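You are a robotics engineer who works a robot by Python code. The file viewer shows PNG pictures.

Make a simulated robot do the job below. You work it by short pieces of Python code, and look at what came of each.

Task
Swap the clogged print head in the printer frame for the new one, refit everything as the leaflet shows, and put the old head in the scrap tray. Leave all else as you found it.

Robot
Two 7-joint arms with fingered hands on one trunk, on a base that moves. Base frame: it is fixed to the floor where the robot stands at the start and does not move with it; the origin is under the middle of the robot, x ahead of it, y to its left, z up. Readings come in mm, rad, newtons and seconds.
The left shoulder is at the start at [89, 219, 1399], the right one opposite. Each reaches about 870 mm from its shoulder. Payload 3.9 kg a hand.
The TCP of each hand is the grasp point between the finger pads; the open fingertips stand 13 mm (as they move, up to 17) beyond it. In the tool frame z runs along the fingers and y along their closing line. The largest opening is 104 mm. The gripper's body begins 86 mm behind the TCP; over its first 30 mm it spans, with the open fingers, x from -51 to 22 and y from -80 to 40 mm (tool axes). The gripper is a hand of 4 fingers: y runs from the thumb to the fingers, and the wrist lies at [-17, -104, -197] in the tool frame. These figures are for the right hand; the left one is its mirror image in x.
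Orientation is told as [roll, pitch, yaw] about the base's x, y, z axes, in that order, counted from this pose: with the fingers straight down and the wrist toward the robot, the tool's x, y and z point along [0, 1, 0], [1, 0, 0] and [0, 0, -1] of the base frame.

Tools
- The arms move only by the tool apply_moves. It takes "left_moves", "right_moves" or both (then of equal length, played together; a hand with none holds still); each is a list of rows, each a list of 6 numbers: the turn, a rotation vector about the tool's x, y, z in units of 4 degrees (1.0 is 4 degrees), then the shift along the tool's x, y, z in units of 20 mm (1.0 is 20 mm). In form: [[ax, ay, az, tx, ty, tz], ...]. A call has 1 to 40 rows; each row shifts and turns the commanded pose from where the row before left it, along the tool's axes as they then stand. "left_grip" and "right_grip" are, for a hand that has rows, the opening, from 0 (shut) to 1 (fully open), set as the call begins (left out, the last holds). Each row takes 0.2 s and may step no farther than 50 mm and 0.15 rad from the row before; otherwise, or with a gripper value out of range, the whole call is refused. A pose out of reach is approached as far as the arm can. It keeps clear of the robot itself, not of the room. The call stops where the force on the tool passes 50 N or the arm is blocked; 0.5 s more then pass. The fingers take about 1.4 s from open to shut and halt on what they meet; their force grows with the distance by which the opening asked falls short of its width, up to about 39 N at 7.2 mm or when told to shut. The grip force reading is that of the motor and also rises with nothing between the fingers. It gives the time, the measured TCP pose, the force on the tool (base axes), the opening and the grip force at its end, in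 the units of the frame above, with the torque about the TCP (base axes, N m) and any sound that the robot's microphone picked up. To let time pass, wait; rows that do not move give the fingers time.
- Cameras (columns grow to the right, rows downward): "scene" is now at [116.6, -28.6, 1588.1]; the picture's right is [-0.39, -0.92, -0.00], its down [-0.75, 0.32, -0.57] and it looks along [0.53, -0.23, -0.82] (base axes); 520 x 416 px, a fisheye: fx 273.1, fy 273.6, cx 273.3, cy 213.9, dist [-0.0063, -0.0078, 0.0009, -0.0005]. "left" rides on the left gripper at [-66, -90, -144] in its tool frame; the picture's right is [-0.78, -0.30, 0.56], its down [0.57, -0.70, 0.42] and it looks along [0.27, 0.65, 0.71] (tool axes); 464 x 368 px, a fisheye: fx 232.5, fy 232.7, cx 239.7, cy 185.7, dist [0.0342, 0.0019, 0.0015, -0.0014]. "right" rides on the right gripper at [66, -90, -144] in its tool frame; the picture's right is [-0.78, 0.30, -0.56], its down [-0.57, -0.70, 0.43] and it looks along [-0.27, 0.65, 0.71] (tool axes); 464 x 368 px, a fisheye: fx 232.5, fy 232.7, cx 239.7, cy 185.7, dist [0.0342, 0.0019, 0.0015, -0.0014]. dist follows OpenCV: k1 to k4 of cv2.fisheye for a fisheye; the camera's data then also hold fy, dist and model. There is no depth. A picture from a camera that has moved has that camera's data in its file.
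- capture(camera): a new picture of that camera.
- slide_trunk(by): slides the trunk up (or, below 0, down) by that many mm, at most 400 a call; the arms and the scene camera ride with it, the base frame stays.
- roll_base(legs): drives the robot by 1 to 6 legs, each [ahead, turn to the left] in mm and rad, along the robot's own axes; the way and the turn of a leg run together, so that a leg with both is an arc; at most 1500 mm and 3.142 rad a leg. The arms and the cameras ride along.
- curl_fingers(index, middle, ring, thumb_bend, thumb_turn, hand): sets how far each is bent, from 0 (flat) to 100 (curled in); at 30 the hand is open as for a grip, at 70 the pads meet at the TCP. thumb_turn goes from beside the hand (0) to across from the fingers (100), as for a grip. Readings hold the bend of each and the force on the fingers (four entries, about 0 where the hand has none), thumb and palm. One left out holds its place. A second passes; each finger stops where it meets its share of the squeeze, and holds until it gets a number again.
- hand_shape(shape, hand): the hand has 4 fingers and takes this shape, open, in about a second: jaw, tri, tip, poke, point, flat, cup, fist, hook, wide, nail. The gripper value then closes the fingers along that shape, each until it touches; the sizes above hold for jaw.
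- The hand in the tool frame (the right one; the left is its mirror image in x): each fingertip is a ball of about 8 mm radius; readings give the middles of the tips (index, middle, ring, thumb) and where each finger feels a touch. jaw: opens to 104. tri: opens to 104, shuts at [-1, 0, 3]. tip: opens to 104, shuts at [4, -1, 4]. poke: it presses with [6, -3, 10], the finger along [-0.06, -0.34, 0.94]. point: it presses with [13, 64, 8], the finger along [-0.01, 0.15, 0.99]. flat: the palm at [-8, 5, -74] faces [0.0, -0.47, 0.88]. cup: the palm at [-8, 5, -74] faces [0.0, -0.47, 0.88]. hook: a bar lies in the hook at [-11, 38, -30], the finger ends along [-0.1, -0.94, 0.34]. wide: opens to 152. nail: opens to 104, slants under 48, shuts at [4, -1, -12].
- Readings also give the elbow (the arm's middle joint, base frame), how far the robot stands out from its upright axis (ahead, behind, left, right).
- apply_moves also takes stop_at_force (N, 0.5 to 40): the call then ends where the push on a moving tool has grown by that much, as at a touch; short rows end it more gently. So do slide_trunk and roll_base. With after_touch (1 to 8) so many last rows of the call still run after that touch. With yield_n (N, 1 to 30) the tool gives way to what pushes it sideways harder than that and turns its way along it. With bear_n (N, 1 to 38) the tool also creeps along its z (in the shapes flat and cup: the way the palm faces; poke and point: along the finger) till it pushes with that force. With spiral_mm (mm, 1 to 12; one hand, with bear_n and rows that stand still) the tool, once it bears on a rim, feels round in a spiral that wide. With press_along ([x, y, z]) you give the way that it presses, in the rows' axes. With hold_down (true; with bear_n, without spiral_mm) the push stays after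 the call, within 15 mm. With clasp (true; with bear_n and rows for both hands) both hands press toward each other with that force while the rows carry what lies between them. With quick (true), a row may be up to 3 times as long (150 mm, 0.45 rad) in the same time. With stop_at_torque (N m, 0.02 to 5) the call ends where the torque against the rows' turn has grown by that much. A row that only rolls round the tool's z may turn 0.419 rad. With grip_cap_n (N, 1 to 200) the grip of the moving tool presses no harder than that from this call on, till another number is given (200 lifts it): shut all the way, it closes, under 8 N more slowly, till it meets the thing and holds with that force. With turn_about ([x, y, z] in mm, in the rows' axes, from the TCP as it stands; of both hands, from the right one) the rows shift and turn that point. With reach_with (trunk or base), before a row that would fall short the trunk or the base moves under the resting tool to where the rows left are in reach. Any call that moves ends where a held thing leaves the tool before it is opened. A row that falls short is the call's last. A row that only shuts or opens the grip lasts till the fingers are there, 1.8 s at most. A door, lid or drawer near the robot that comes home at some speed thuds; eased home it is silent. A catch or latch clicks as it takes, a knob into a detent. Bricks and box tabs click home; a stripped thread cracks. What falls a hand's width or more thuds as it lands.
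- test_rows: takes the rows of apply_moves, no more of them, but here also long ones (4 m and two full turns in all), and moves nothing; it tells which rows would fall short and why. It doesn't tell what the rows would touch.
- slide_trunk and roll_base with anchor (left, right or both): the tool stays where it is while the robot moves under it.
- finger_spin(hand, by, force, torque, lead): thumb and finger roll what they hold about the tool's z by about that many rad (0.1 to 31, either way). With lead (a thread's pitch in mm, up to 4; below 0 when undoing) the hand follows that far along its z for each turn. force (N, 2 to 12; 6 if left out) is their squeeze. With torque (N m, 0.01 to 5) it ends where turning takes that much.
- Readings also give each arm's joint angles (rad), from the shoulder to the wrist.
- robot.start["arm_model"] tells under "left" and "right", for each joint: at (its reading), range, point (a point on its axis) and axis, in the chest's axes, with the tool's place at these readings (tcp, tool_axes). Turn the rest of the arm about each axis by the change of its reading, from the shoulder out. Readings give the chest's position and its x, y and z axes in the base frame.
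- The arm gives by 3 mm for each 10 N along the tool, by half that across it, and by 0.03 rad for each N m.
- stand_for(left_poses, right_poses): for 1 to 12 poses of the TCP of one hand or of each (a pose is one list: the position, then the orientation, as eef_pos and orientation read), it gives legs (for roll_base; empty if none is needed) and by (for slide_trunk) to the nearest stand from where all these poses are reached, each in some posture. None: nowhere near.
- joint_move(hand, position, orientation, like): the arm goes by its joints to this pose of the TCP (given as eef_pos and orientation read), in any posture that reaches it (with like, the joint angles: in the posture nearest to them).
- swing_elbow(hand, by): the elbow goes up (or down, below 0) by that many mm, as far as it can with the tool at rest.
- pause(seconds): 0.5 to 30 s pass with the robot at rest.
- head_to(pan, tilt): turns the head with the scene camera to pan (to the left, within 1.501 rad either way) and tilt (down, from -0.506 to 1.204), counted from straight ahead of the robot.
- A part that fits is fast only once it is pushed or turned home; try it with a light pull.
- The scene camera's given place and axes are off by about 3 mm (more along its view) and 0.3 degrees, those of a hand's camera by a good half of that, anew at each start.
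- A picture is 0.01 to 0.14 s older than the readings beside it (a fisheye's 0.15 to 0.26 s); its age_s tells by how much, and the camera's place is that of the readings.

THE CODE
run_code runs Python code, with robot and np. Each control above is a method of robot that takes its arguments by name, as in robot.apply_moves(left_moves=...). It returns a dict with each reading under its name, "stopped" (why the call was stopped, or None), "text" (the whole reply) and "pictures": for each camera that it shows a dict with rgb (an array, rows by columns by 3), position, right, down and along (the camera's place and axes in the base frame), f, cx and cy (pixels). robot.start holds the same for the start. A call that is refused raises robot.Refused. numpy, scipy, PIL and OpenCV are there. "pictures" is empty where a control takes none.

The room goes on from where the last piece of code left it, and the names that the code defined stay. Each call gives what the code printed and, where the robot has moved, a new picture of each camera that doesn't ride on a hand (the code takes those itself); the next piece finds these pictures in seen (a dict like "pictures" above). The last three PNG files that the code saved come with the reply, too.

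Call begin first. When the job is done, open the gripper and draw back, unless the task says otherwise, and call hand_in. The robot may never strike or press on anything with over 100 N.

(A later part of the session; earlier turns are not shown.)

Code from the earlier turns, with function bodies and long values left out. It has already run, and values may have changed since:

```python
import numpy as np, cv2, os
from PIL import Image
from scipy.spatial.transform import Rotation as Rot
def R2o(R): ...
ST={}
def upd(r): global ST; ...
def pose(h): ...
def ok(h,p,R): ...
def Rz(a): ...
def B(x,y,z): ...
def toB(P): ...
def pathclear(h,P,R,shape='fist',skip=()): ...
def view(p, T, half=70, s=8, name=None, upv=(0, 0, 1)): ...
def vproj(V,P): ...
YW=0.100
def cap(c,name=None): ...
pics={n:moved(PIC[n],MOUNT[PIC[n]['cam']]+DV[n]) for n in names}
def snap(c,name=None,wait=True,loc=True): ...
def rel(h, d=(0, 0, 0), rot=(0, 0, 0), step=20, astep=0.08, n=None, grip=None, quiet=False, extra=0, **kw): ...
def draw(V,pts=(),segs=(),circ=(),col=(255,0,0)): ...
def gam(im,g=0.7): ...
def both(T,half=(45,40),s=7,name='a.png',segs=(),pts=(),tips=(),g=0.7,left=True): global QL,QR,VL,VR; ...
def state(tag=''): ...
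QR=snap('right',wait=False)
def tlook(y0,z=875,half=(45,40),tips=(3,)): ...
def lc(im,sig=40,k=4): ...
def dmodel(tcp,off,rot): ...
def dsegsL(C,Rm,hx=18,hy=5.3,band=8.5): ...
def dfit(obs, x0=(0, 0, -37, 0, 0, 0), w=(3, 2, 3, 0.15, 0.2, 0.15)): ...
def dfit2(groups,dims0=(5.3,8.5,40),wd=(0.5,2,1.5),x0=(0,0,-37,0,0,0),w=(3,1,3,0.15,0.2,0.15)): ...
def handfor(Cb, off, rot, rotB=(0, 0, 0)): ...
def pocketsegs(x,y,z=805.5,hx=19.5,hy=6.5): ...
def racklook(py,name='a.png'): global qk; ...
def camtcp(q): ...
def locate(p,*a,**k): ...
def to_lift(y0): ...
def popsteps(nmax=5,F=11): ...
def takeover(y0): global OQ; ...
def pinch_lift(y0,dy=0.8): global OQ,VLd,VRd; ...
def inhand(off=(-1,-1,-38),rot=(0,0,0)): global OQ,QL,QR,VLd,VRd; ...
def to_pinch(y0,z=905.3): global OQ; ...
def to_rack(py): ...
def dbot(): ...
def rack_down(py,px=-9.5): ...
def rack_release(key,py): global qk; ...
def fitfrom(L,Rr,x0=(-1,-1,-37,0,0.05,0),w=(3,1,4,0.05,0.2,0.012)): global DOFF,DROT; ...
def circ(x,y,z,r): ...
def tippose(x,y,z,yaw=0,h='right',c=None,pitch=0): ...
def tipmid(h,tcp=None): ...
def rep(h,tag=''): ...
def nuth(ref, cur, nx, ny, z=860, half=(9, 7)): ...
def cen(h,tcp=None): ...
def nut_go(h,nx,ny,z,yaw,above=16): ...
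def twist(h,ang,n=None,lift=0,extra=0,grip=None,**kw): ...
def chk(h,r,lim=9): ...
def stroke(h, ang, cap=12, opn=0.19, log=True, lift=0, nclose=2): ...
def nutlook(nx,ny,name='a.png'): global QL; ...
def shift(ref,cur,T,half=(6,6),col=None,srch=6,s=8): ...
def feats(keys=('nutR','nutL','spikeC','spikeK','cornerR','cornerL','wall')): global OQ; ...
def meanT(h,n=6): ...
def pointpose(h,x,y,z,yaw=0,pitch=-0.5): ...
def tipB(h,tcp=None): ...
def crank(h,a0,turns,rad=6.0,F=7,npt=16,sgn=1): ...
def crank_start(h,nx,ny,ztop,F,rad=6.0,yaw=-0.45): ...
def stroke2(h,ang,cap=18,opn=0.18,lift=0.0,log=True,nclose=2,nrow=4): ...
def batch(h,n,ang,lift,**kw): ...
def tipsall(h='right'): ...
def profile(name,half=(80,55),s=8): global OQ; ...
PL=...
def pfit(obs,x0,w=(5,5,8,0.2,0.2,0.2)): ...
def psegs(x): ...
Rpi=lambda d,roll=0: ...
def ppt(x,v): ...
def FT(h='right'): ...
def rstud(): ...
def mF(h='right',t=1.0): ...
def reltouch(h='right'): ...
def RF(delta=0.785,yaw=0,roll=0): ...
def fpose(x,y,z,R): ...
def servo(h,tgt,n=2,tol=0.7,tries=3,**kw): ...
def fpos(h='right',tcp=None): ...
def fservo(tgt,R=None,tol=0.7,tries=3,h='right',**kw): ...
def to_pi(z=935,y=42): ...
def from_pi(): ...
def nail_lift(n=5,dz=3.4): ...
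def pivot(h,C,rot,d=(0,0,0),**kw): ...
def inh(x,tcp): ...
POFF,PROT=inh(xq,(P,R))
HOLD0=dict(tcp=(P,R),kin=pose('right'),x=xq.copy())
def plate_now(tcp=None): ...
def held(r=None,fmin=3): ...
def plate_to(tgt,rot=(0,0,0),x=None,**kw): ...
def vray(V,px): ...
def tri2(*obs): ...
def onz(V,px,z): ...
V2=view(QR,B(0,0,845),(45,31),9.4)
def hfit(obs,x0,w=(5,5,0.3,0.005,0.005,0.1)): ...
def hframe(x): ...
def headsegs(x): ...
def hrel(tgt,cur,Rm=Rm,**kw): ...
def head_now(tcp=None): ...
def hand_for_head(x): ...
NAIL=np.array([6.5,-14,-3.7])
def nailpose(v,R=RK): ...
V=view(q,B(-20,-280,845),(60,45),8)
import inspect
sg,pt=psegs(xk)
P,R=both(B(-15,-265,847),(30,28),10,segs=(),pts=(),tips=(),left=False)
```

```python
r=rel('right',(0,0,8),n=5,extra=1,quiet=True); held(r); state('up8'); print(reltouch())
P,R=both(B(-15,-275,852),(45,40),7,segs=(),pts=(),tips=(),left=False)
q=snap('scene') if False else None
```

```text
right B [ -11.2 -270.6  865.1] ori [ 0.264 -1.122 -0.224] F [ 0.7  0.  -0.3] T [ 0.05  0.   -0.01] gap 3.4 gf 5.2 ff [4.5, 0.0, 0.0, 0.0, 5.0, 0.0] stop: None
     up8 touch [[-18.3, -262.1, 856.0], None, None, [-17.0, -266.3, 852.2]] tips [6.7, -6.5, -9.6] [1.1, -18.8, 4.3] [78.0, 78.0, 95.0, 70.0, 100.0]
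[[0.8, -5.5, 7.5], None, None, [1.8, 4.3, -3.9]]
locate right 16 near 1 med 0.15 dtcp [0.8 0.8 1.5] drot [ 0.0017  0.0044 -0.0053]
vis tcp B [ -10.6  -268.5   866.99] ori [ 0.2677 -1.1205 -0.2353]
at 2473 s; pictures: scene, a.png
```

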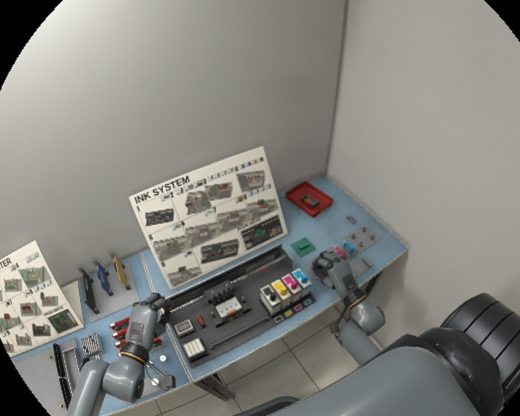

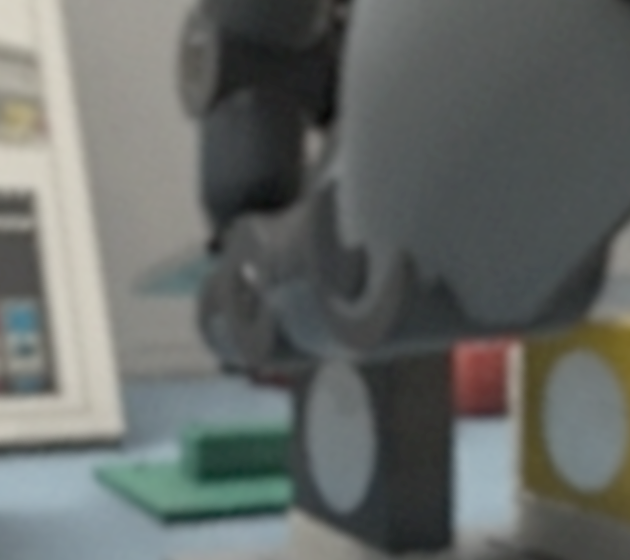

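```python
state('again');print(reltouch())
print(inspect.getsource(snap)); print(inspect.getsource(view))
S=snap('scene')
V=view(S,B(-10,-300,850),(70,70),5);V['im']=gam(V['im'],0.7)
QR=snap('right');V2=view(QR,B(-10,-285,850),(70,70),5);V2['im']=gam(V2['im'],0.7)
Image.fromarray(np.hstack([V['im'],V2['im']])).save('a.png')
Image.fromarray(QR['rgb']).resize((928,736),Image.LANCZOS).save('b.png')
```

```text
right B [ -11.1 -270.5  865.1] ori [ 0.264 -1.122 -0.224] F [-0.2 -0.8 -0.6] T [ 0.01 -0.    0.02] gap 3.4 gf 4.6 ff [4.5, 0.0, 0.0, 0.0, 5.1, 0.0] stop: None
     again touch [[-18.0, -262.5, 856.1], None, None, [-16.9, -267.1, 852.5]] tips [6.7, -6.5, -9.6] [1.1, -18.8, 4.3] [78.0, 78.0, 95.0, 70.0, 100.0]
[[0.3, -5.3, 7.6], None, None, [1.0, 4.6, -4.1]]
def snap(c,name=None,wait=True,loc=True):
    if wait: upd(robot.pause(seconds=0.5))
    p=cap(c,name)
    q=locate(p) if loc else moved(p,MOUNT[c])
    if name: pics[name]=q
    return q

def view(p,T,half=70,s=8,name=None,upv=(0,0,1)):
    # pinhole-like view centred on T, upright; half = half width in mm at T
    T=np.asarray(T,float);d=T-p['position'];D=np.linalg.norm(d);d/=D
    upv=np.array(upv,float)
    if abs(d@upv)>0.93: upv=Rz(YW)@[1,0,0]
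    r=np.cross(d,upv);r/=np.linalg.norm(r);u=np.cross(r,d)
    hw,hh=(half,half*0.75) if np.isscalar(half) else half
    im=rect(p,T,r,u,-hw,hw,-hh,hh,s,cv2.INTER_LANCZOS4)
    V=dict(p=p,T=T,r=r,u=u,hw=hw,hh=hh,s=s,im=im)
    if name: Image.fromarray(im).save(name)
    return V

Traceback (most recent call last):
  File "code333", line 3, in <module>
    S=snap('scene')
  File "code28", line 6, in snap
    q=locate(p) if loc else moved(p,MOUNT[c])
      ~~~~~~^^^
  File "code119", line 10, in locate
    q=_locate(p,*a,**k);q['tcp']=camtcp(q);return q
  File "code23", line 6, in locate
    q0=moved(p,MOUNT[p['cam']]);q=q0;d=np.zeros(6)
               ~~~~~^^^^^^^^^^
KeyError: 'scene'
at 2474 s; pictures: scene
```

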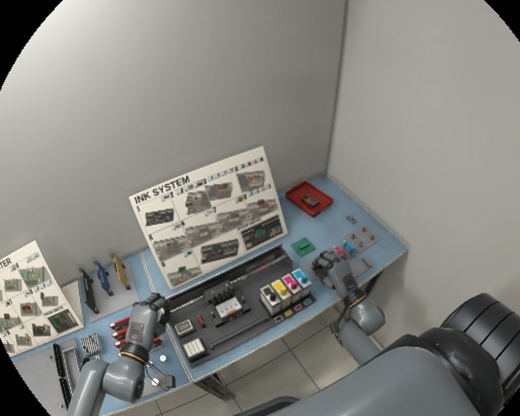

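```python
S=cap('scene')
V=view(S,B(-10,-300,850),(70,70),5);V['im']=gam(V['im'],0.7)
QR=snap('right');V2=view(QR,B(-10,-285,850),(70,70),5);V2['im']=gam(V2['im'],0.7)
Image.fromarray(np.hstack([V['im'],V2['im']])).save('a.png')
Image.fromarray(QR['rgb']).resize((928,736),Image.LANCZOS).save('b.png')
print([k for k in pics if 'plate' in k or 'park' in k])
```

```text
locate right 16 near 1 med 0.15 dtcp [0.8 0.8 1.5] drot [ 0.0017  0.0044 -0.0053]
['L_plate', 'R_plate', 'plate_lifted_R', 'plate_lifted_L', 'parked', 'parked_top']
at 2475 s; pictures: scene, a.png, b.png
```

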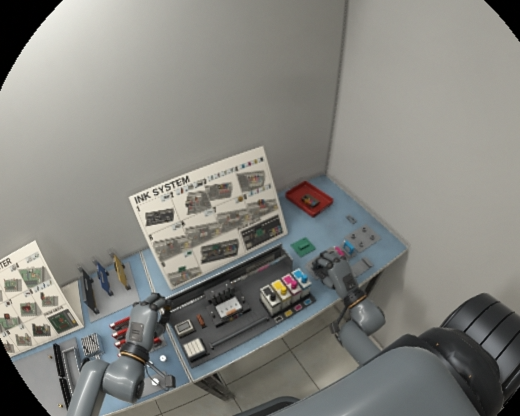

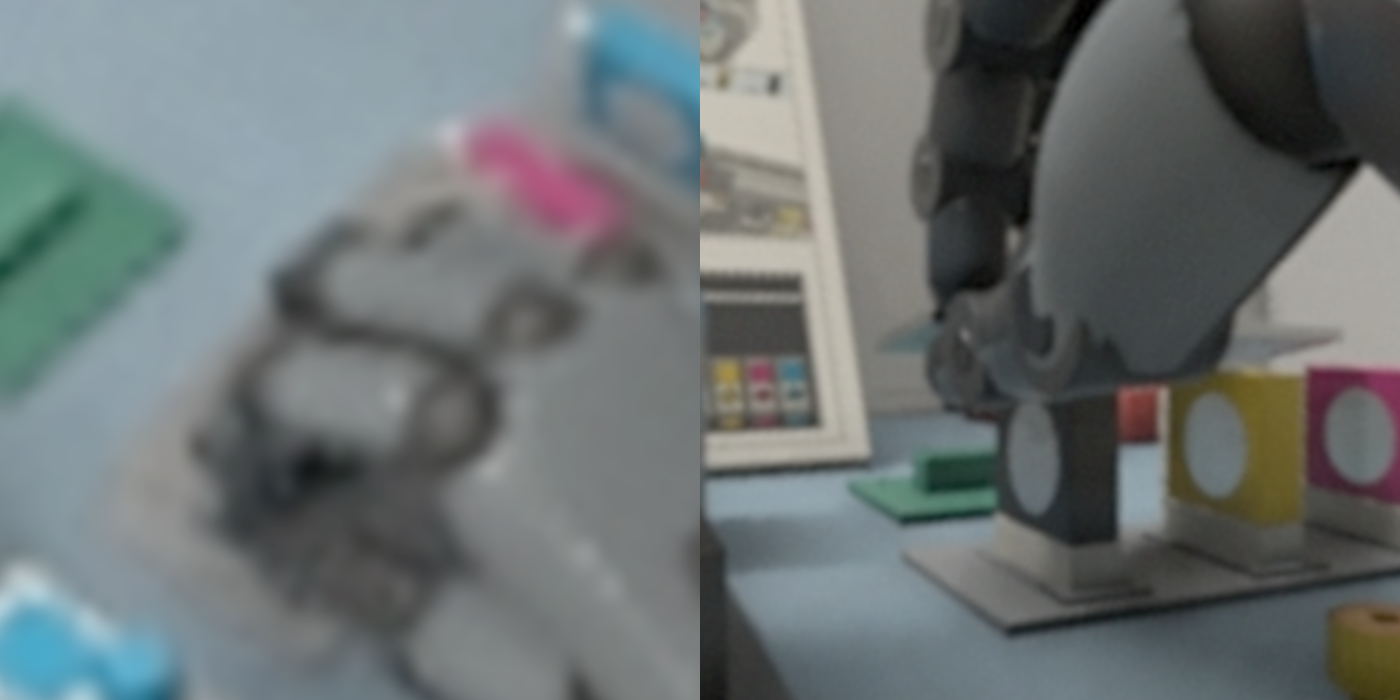

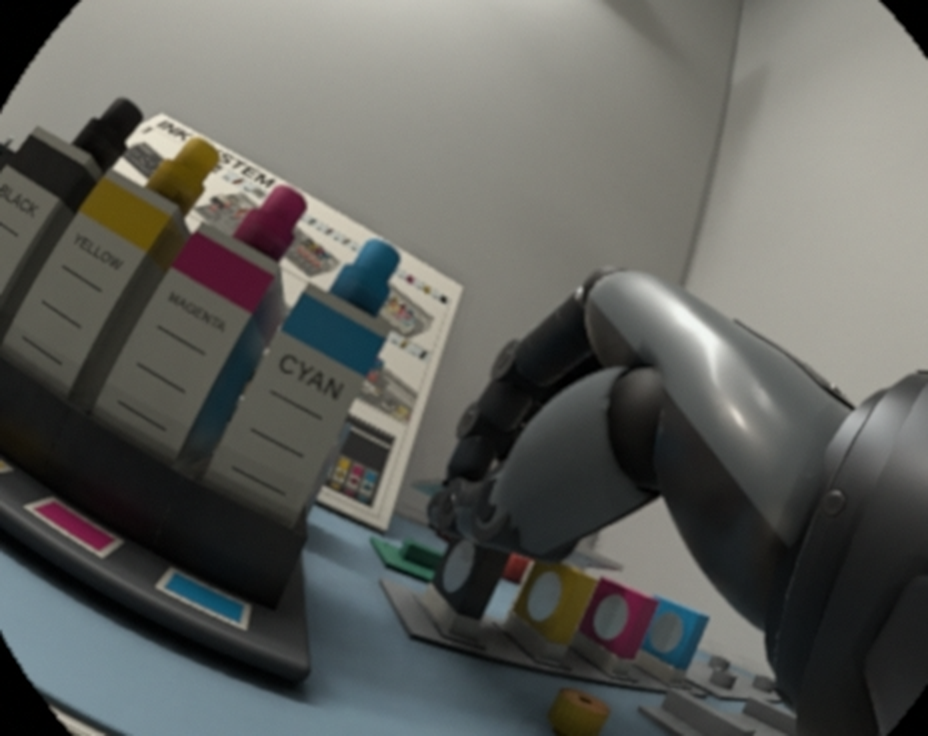

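```python
r=rel('right',(0,0,8),n=5,extra=1,quiet=True); held(r); state('up16'); print(reltouch())
QR=snap('right')
def handview(q,c=(-30,-10,8),half=(75,45),s=8):
    P,R=q['tcp']
    V=view(q,P+R@np.array(c,float),half,s,upv=R@np.array([0.11,0.95,-0.28]));V['im']=gam(V['im'],0.7);return V
Va=handview(QR);Vb=handview(pics['plate_lifted_R'])
for V,q in((Va,QR),(Vb,pics['plate_lifted_R'])):
    sg,pt=psegs(plate_now(q['tcp']));
    V['raw']=V['im'].copy()
    draw(V,[],sg)
Image.fromarray(np.vstack([Va['raw'],Vb['im']])).save('a.png')
print(PL)
```

```text
right B [ -10.1 -268.9  872.5] ori [ 0.264 -1.122 -0.224] F [-0.3  0.1 -0.7] T [0.   0.01 0.02] gap 3.4 gf 4.9 ff [4.4, 0.0, 0.0, 0.0, 5.0, 0.0] stop: None
     up16 touch [[-16.4, -260.7, 863.4], None, None, [-15.3, -265.4, 860.0]] tips [6.7, -6.5, -9.6] [1.1, -18.8, 4.3] [78.0, 78.0, 95.0, 70.0, 100.0]
[[0.5, -5.2, 8.2], None, None, [1.0, 5.0, -3.6]]
locate right 19 near 1 med 0.14 dtcp [0.2 1.2 2.4] drot [ 0.0024  0.0034 -0.0053]
{'BL': (14.2, 52, 0), 'FL': (-14.2, 52, 0), 'FR': (-14.2, -52, 0), 'BR': (14.2, -52, 0), 'hL': (0, 45, 0), 'hR': (0, -45, 0), 'sK': (-5.8, 21, 0), 'sY': (-5.8, 7, 0), 'sM': (-5.8, -7, 0), 'sC': (-5.8, -21, 0)}
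at 2477 s; pictures: scene, a.png
```

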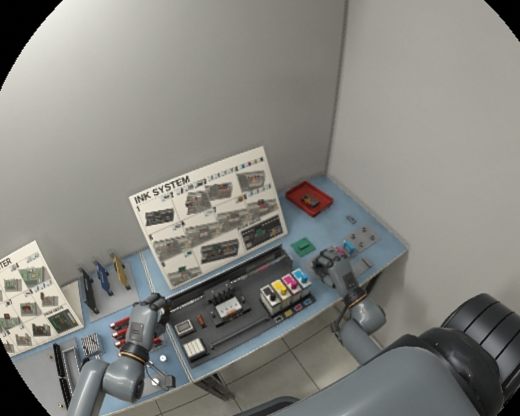

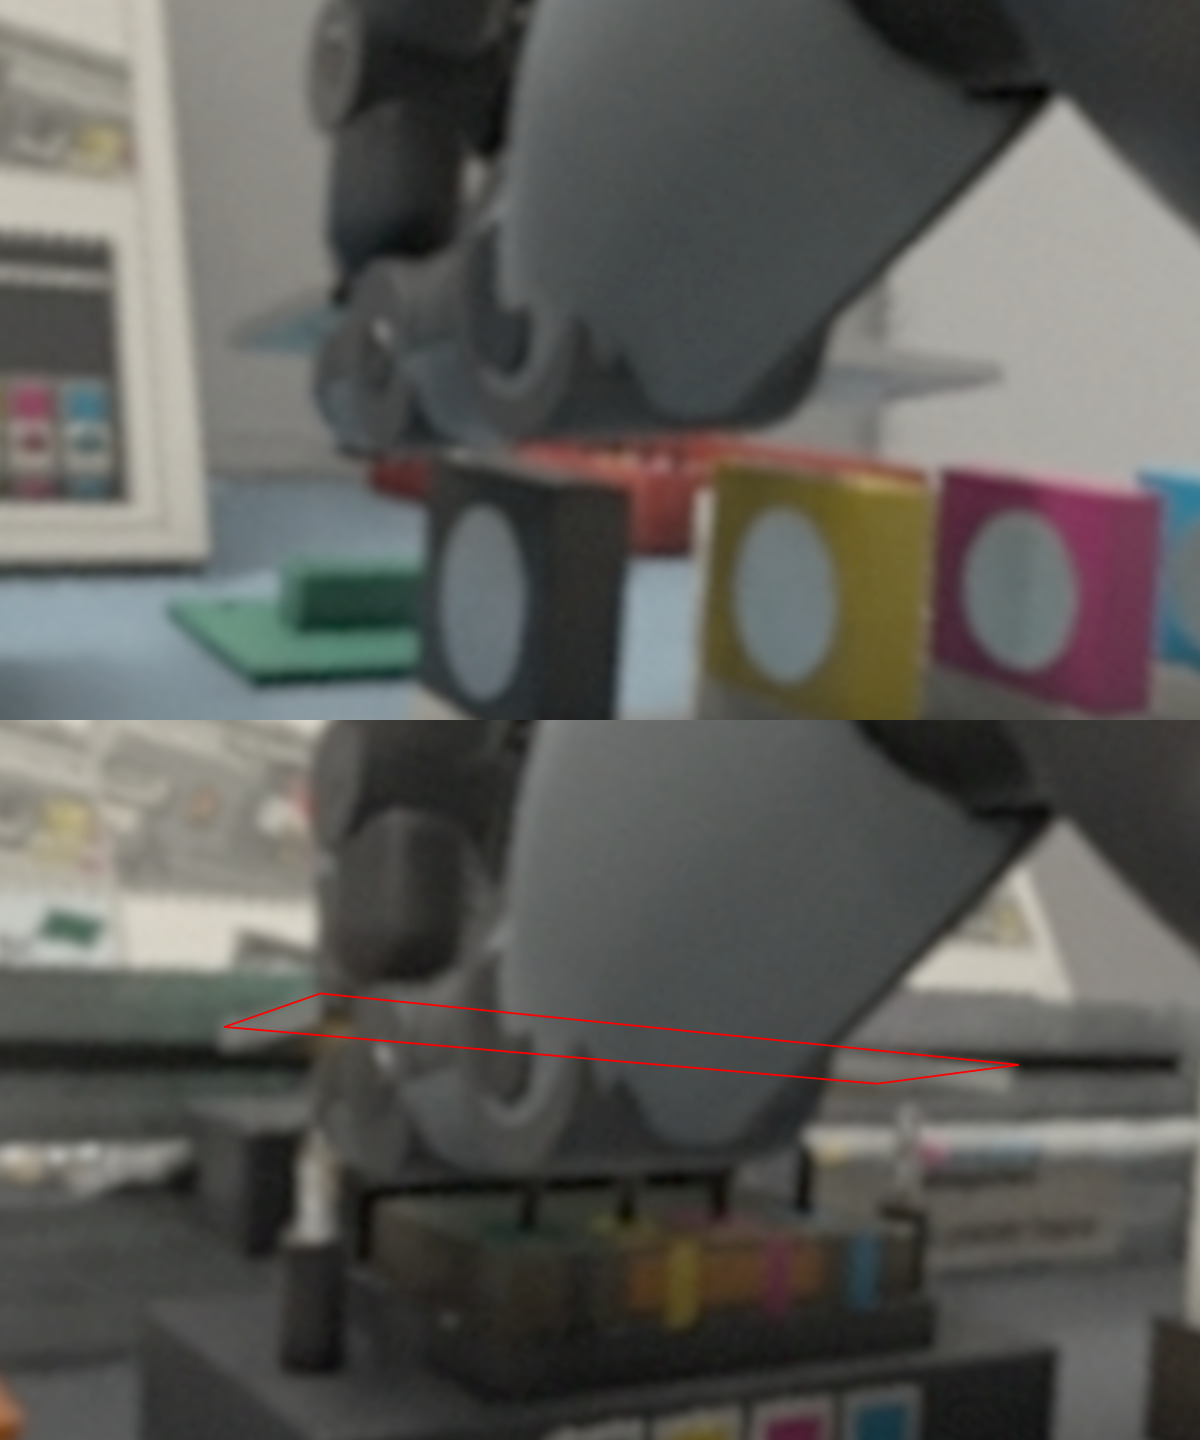

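```python
Q0=QR
upd(robot.pause(seconds=6));state('6s')
r=rel('right',(0,0,12),n=6,extra=1,quiet=True); held(r); state('up28'); print(reltouch())
QR=snap('right')
Va=handview(Q0);Vb=handview(QR)
Image.fromarray(np.vstack([Va['im'],Vb['im']])).save('a.png')
print(plate_now(QR['tcp']))
```

```text
right B [ -10.  -268.9  872.5] ori [ 0.264 -1.122 -0.224] F [-0.1  0.8 -1.2] T [ 0.04 -0.01  0.02] gap 3.4 gf 5.0 ff [4.5, 0.1, 0.0, 0.0, 5.0, 0.1] stop: None
     6s touch [[-17.0, -260.9, 863.7], None, None, [-15.2, -265.9, 860.3]] tips [6.7, -6.5, -9.6] [1.1, -18.8, 4.3] [78.0, 78.0, 95.0, 70.0, 100.0]
right B [ -10.4 -268.7  883.6] ori [ 0.264 -1.122 -0.224] F [ 0.1  0.1 -1. ] T [-0.01  0.05  0.  ] gap 3.4 gf 4.9 ff [4.5, 0.1, 0.1, 0.0, 4.9, 0.1] stop: None
     up28 touch [[-17.2, -261.0, 874.9], None, None, [-15.2, -265.5, 871.5]] tips [6.7, -6.5, -9.6] [1.1, -18.8, 4.3] [78.0, 78.0, 95.0, 70.0, 100.0]
[[0.0, -5.0, 7.5], None, None, [0.8, 5.5, -3.4]]
locate right 28 near 0 med 0.14 dtcp [ 0.4 -0.2  1.5] drot [ 0.0016  0.0037 -0.0017]
[  -3.29436325 -305.87755196  874.72957304    0.01275163    0.15008229    0.08052197]
at 2486 s; pictures: scene, a.png
```

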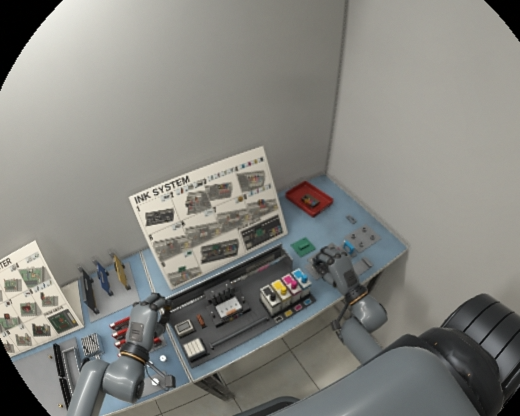

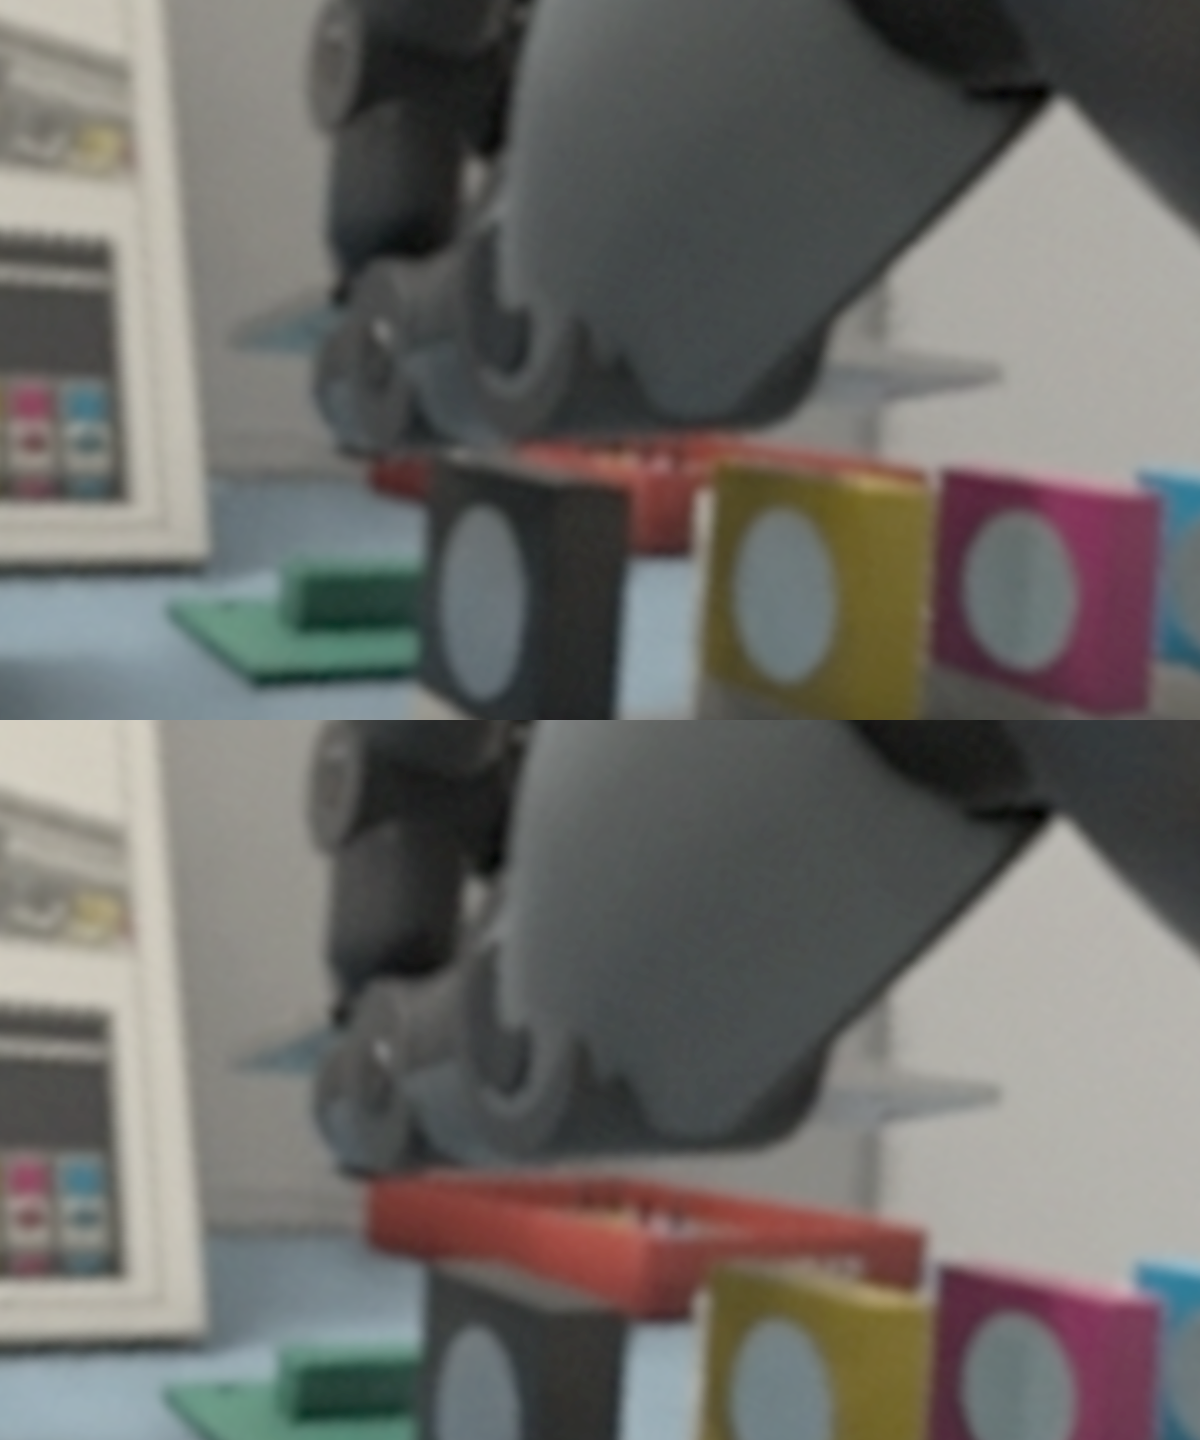

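```python
print(toB(HOLD0['kin'][0]), R2o(HOLD0['kin'][1])-[0,0,YW])
Pc,Rc=pose('right')
print(ok('right',B(-10,-269,968),Rc), ok('right',B(-8,35,968),Rc), ok('right',B(-8,35,885),Rc))
r=rel('right',(0,0,968-toB(Pc)[2]),step=6,extra=1,quiet=True); held(r); rep('right')
print(pathclear('right',B(-8,36,968),pose('right')[1],'fist',()))
```

```text
[ -1.92212511  35.90119059 880.4       ] [ 0.335 -1.066 -0.349]
True True True
 B [ -10.2 -269.9  969.7] yaw -0.22 F [ 0.2  0.4 -0.5] Tz -0.04 gap 3.4 ff [4.5, 0.0, 0.0, 0.0, 5.1] [] 
('tanks', 45)
at 2490 s; pictures: scene
```

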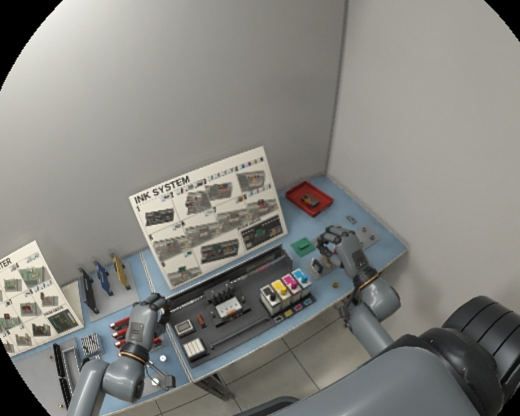

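```python
p=toB(pose('right')[0])
r=rel('right',(-8-p[0],36-p[1],0),step=9,extra=1,quiet=True); held(r); rep('right')
x=plate_now();print(x)
r=plate_to((x[0],x[1],925),rot=(0,0,-x[5]),step=5,extra=1); held(r); rep('right')
OQ=snap('left')
x=plate_now();sg,pt=psegs(x)
P,R=both(B(*x[:3]),(70,50),5,segs=sg,pts=pt)
print(plate_now((P,R)))
```

```text
B [ -9.5  33.9 969.3] yaw -0.22 F [ 1.1 -0.9 -0.1] Tz 0.0 gap 3.4 ff [4.6, 0.0, 0.1, 0.0, 5.1] [] 
[ -3.7203908   -2.95606054 958.1660604    0.01040481   0.14872009   0.0843608 ]
 B [ -4.6  35.2 936.5] yaw -0.31 F [-0.6  0.4 -1.1] Tz -0.02 gap 3.4 ff [4.6, 0.0, 0.0, 0.0, 5.1] [] 
locate left 46 near 1 med 0.07 dtcp [ 0.5 -1.3  1.1] drot [0.0026 0.0009 0.0003]
locate right 23 near 0 med 0.14 dtcp [0.7 0.3 1.8] drot [ 0.0033 -0.0014 -0.0053]
vis tcp B [ -2.94  34.23 937.59] ori [ 0.27   -1.1236 -0.3239]
[ -0.64750708  -3.01740215 926.37129606   0.01970307   0.14552516  -0.00883691]
at 2501 s; pictures: scene, a.png
```

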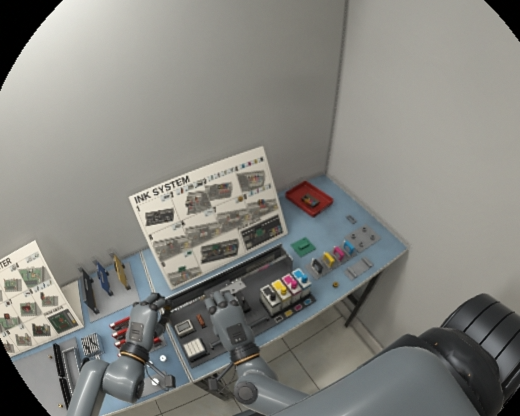

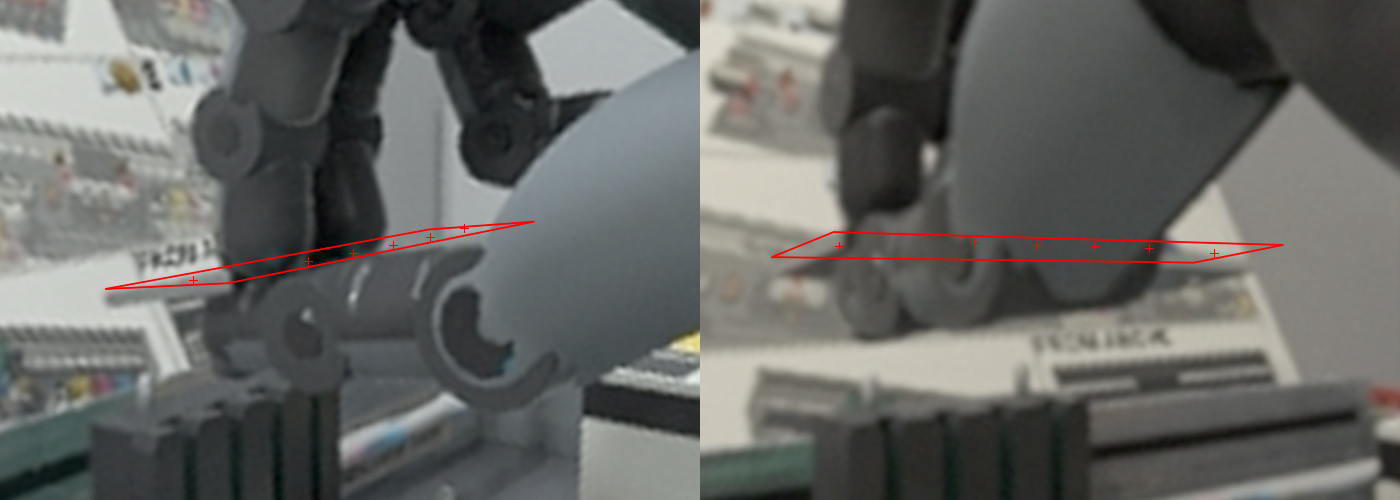

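```python
x=plate_now()
r=plate_to((-4,-1,880),step=4,extra=1,stop_at_force=4); held(r); rep('right')
x=plate_now();sg,pt=psegs(x)
P,R=both(B(*x[:3]),(70,40),9,segs=(),pts=())
Image.fromarray(np.vstack([VL['im'],VR['im']])).save('a.png')
x=plate_now((P,R));print(x)
for V in (VL,VR): print({k:np.round(vproj(V,B(*ppt(x,PL[k])))).tolist() for k in PL})
```

```text
B [ -5.5  34.1 892.6] yaw -0.31 F [-0.1  0.5 -0.2] Tz 0.01 gap 3.4 ff [4.6, 0.1, 0.1, 0.1, 5.1] [] 
locate right 22 near 1 med 0.15 dtcp [ 0.6 -1.2  1.5] drot [ 0.0057 -0.003  -0.0027]
vis tcp B [ -4.63  33.87 893.3 ] ori [ 0.274  -1.1239 -0.3242]
[ -2.20980681  -3.34904255 882.02333826   0.02103479   0.14476913  -0.00546603]
{'BL': [192.0, 480.0], 'FL': [410.0, 508.0], 'FR': [957.0, 257.0], 'BR': [767.0, 251.0], 'hL': [348.0, 472.0], 'hR': [832.0, 266.0], 'sK': [550.0, 408.0], 'sY': [630.0, 373.0], 'sM': [703.0, 341.0], 'sC': [769.0, 312.0]}
{'BL': [127.0, 365.0], 'FL': [237.0, 319.0], 'FR': [1045.0, 348.0], 'BR': [886.0, 380.0], 'hL': [248.0, 345.0], 'hR': [921.0, 364.0], 'sK': [490.0, 342.0], 'sY': [603.0, 346.0], 'sM': [708.0, 349.0], 'sC': [805.0, 352.0]}
at 2504 s; pictures: scene, a.png
```

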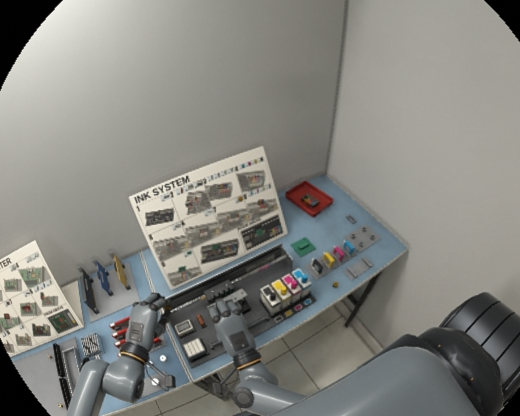

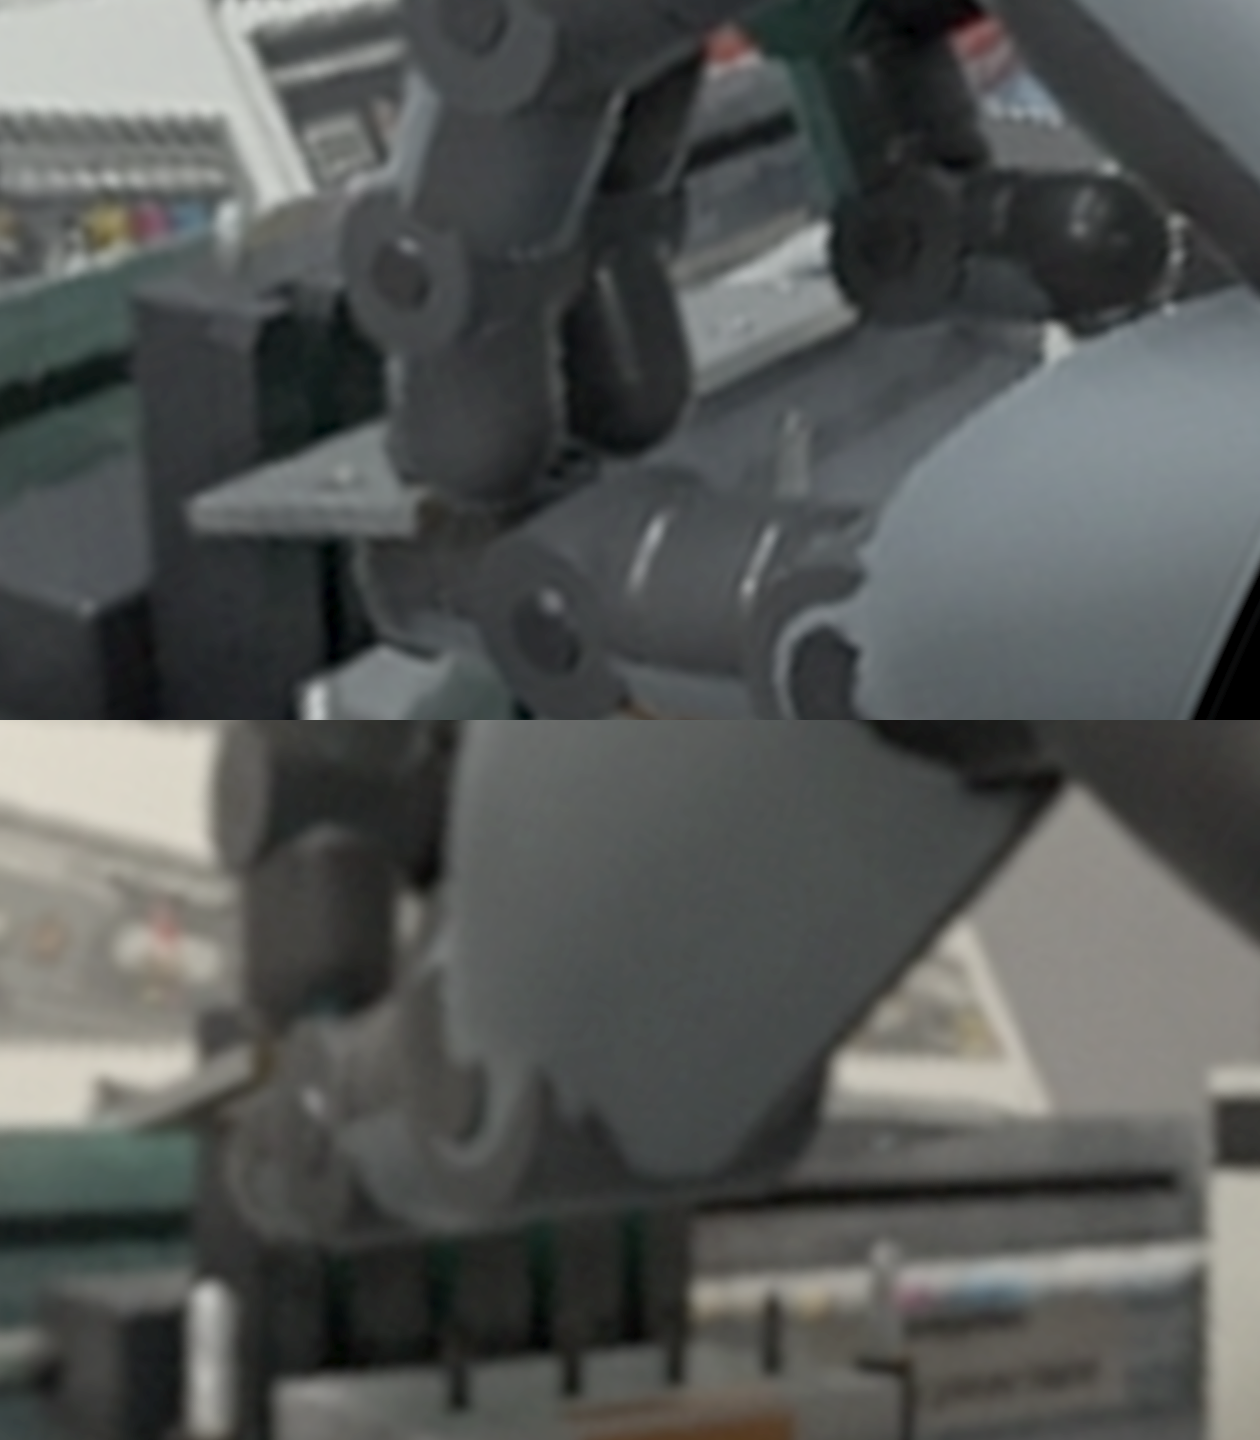

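```python
VL1,VR1,TCP1=VL,VR,(P,R)
Vq=handview(Q0,half=(58,16),s=13)
im=Vq['im'].astype(float)
Image.fromarray(np.vstack([Vq['im'],lc(Vq['im']) if callable(lc) else Vq['im']])).save('a.png')
V=view(QL,B(*x[:3]),(50,24),15);V['im']=gam(V['im'],0.8);VL2=V
Image.fromarray(np.vstack([V['im'],lc(V['im'])])).save('b.png')
xo=plate_now(Q0['tcp'])
print({k:np.round(vproj(Vq,B(*ppt(xo,PL[k])))).tolist() for k in PL})
print({k:np.round(vproj(VL2,B(*ppt(x,PL[k])))).tolist() for k in PL})
```

```text
{'BL': [143.0, 122.0], 'FL': [298.0, 66.0], 'FR': [1433.0, 182.0], 'BR': [1203.0, 213.0], 'hL': [311.0, 105.0], 'hR': [1255.0, 193.0], 'sK': [649.0, 124.0], 'sY': [808.0, 138.0], 'sM': [954.0, 153.0], 'sC': [1091.0, 166.0]}
{'BL': [27.0, 570.0], 'FL': [392.0, 617.0], 'FR': [1306.0, 199.0], 'BR': [988.0, 189.0], 'hL': [289.0, 556.0], 'hR': [1096.0, 214.0], 'sK': [625.0, 450.0], 'sY': [758.0, 392.0], 'sM': [880.0, 339.0], 'sC': [992.0, 291.0]}
at 2504 s; pictures: a.png, b.png
```

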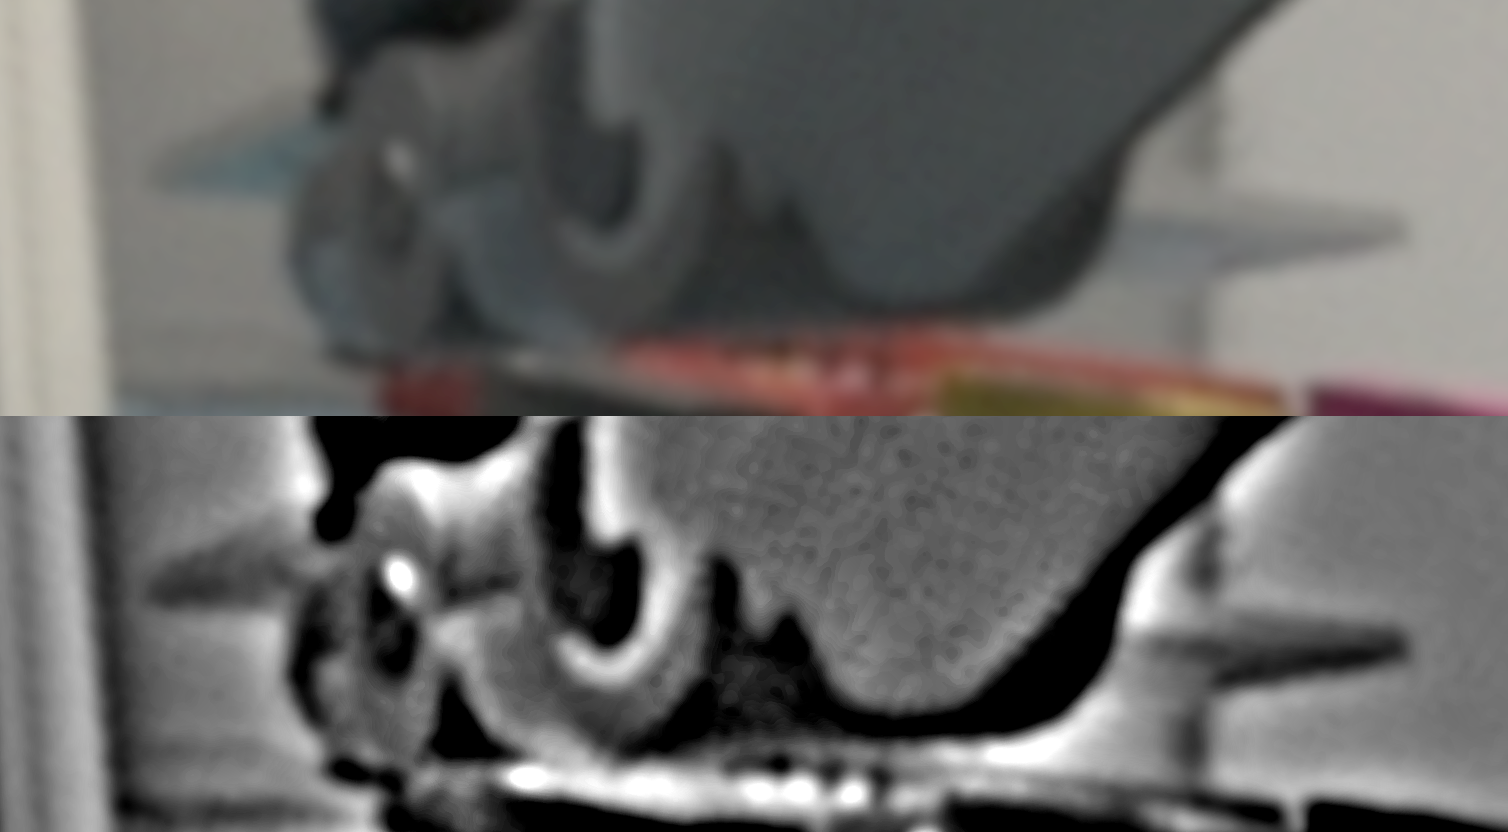

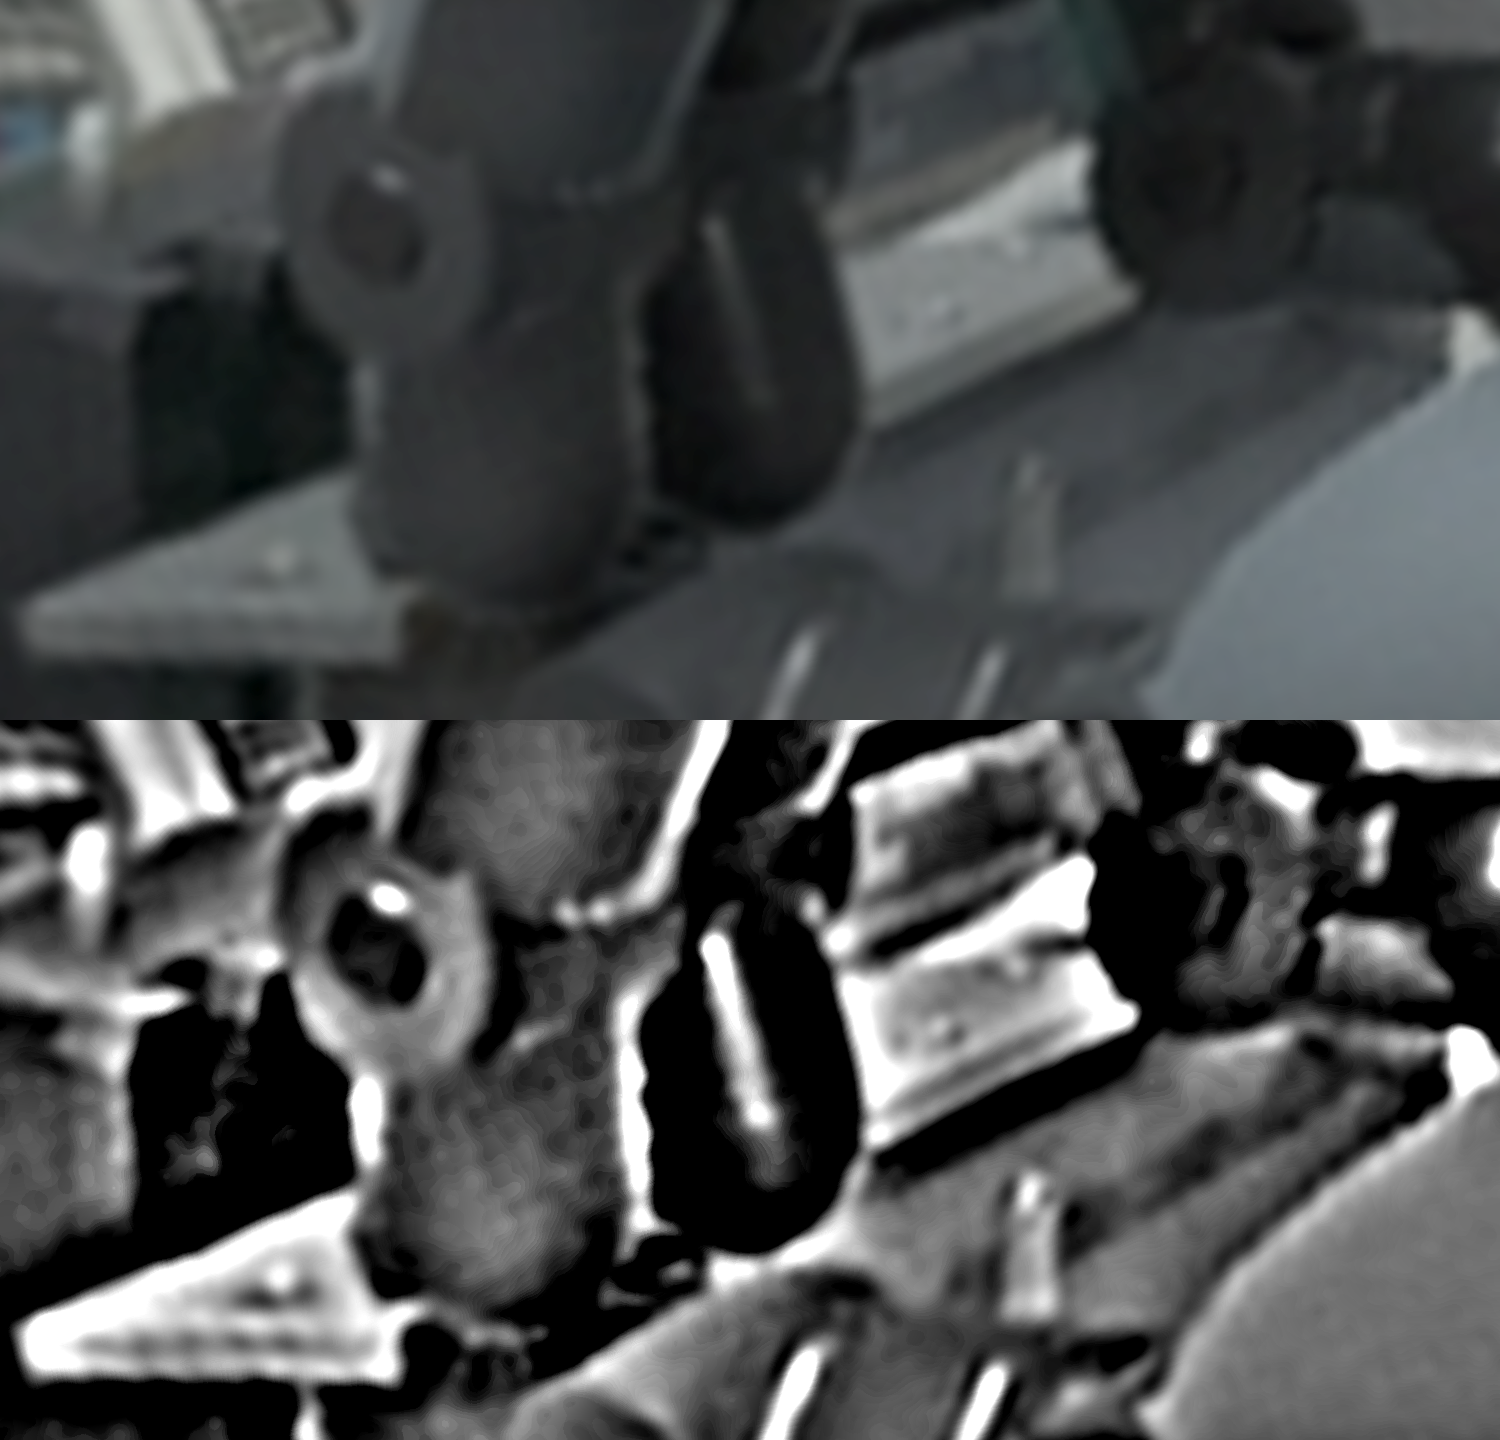

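```python
Vq2=handview(QR,half=(58,16),s=13)
PL['BLb']=(14.2,52,-2);PL['FRb']=(-14.2,-52,-2);PL['FLb']=(-14.2,52,-2)
xf=pfit([(VL2,{'BL':(18,610),'FL':(402,620),'hL':(272,566),'hR':(1020,243),'sC':(935,318),'BLb':(25,657),'FLb':(400,660)}),(Vq2,{'BL':(143,160),'FR':(1408,215),'BLb':(148,187),'FRb':(1408,241)})],x)
POFF0,PROT0=POFF.copy(),PROT.copy()
POFF,PROT=inh(xf,TCP1);print(POFF,PROT[:,2])
sg,pt=psegs(xf)
V1=view(QL,B(*x[:3]),(58,26),13);V1['im']=gam(V1['im'],0.8);draw(V1,pt,sg)
V2=handview(Q0,half=(58,16),s=13);sg,pt=psegs(plate_now(Q0['tcp']));draw(V2,pt,sg)
Image.fromarray(np.vstack([V1['im'],V2['im']])).save('a.png')
Pp,Rp=TCP1
Rm=Rz(YW)@Rot.from_rotvec(xf[3:]).as_matrix()
for i in (0,3): print('tip in plate',(Rm.T@(Pp+Rp@np.array(ST['right_fingertips'][i])-B(*xf[:3]))).round(1),'touch',(Rm.T@(Pp+Rp@np.array(ST['right_touch'][i])-B(*xf[:3]))).round(1))
```

```text
plate [  1.73  -4.83 878.86] [0.033 0.205 0.039] res [ 0.3 -0.1 -0.6  0.   0.6  0.8  1.3  0.1  0.7 -0.3  0.3 -1.1 -0.1 -0.3  0.1  0.3 -1.3  0.1 -0.3  0.3 -1.1 -0.2]
[-39.53896237  -5.08474384  12.5634672 ] [ 0.10145279  0.97000594 -0.22089771]
tip in plate [-17.8  46.8   7.2] touch [-11.7  47.8   1.1]
tip in plate [-7.2 42.4 -7.4] touch [-9.2 43.  -1.9]
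at 2504 s; pictures: a.png
```

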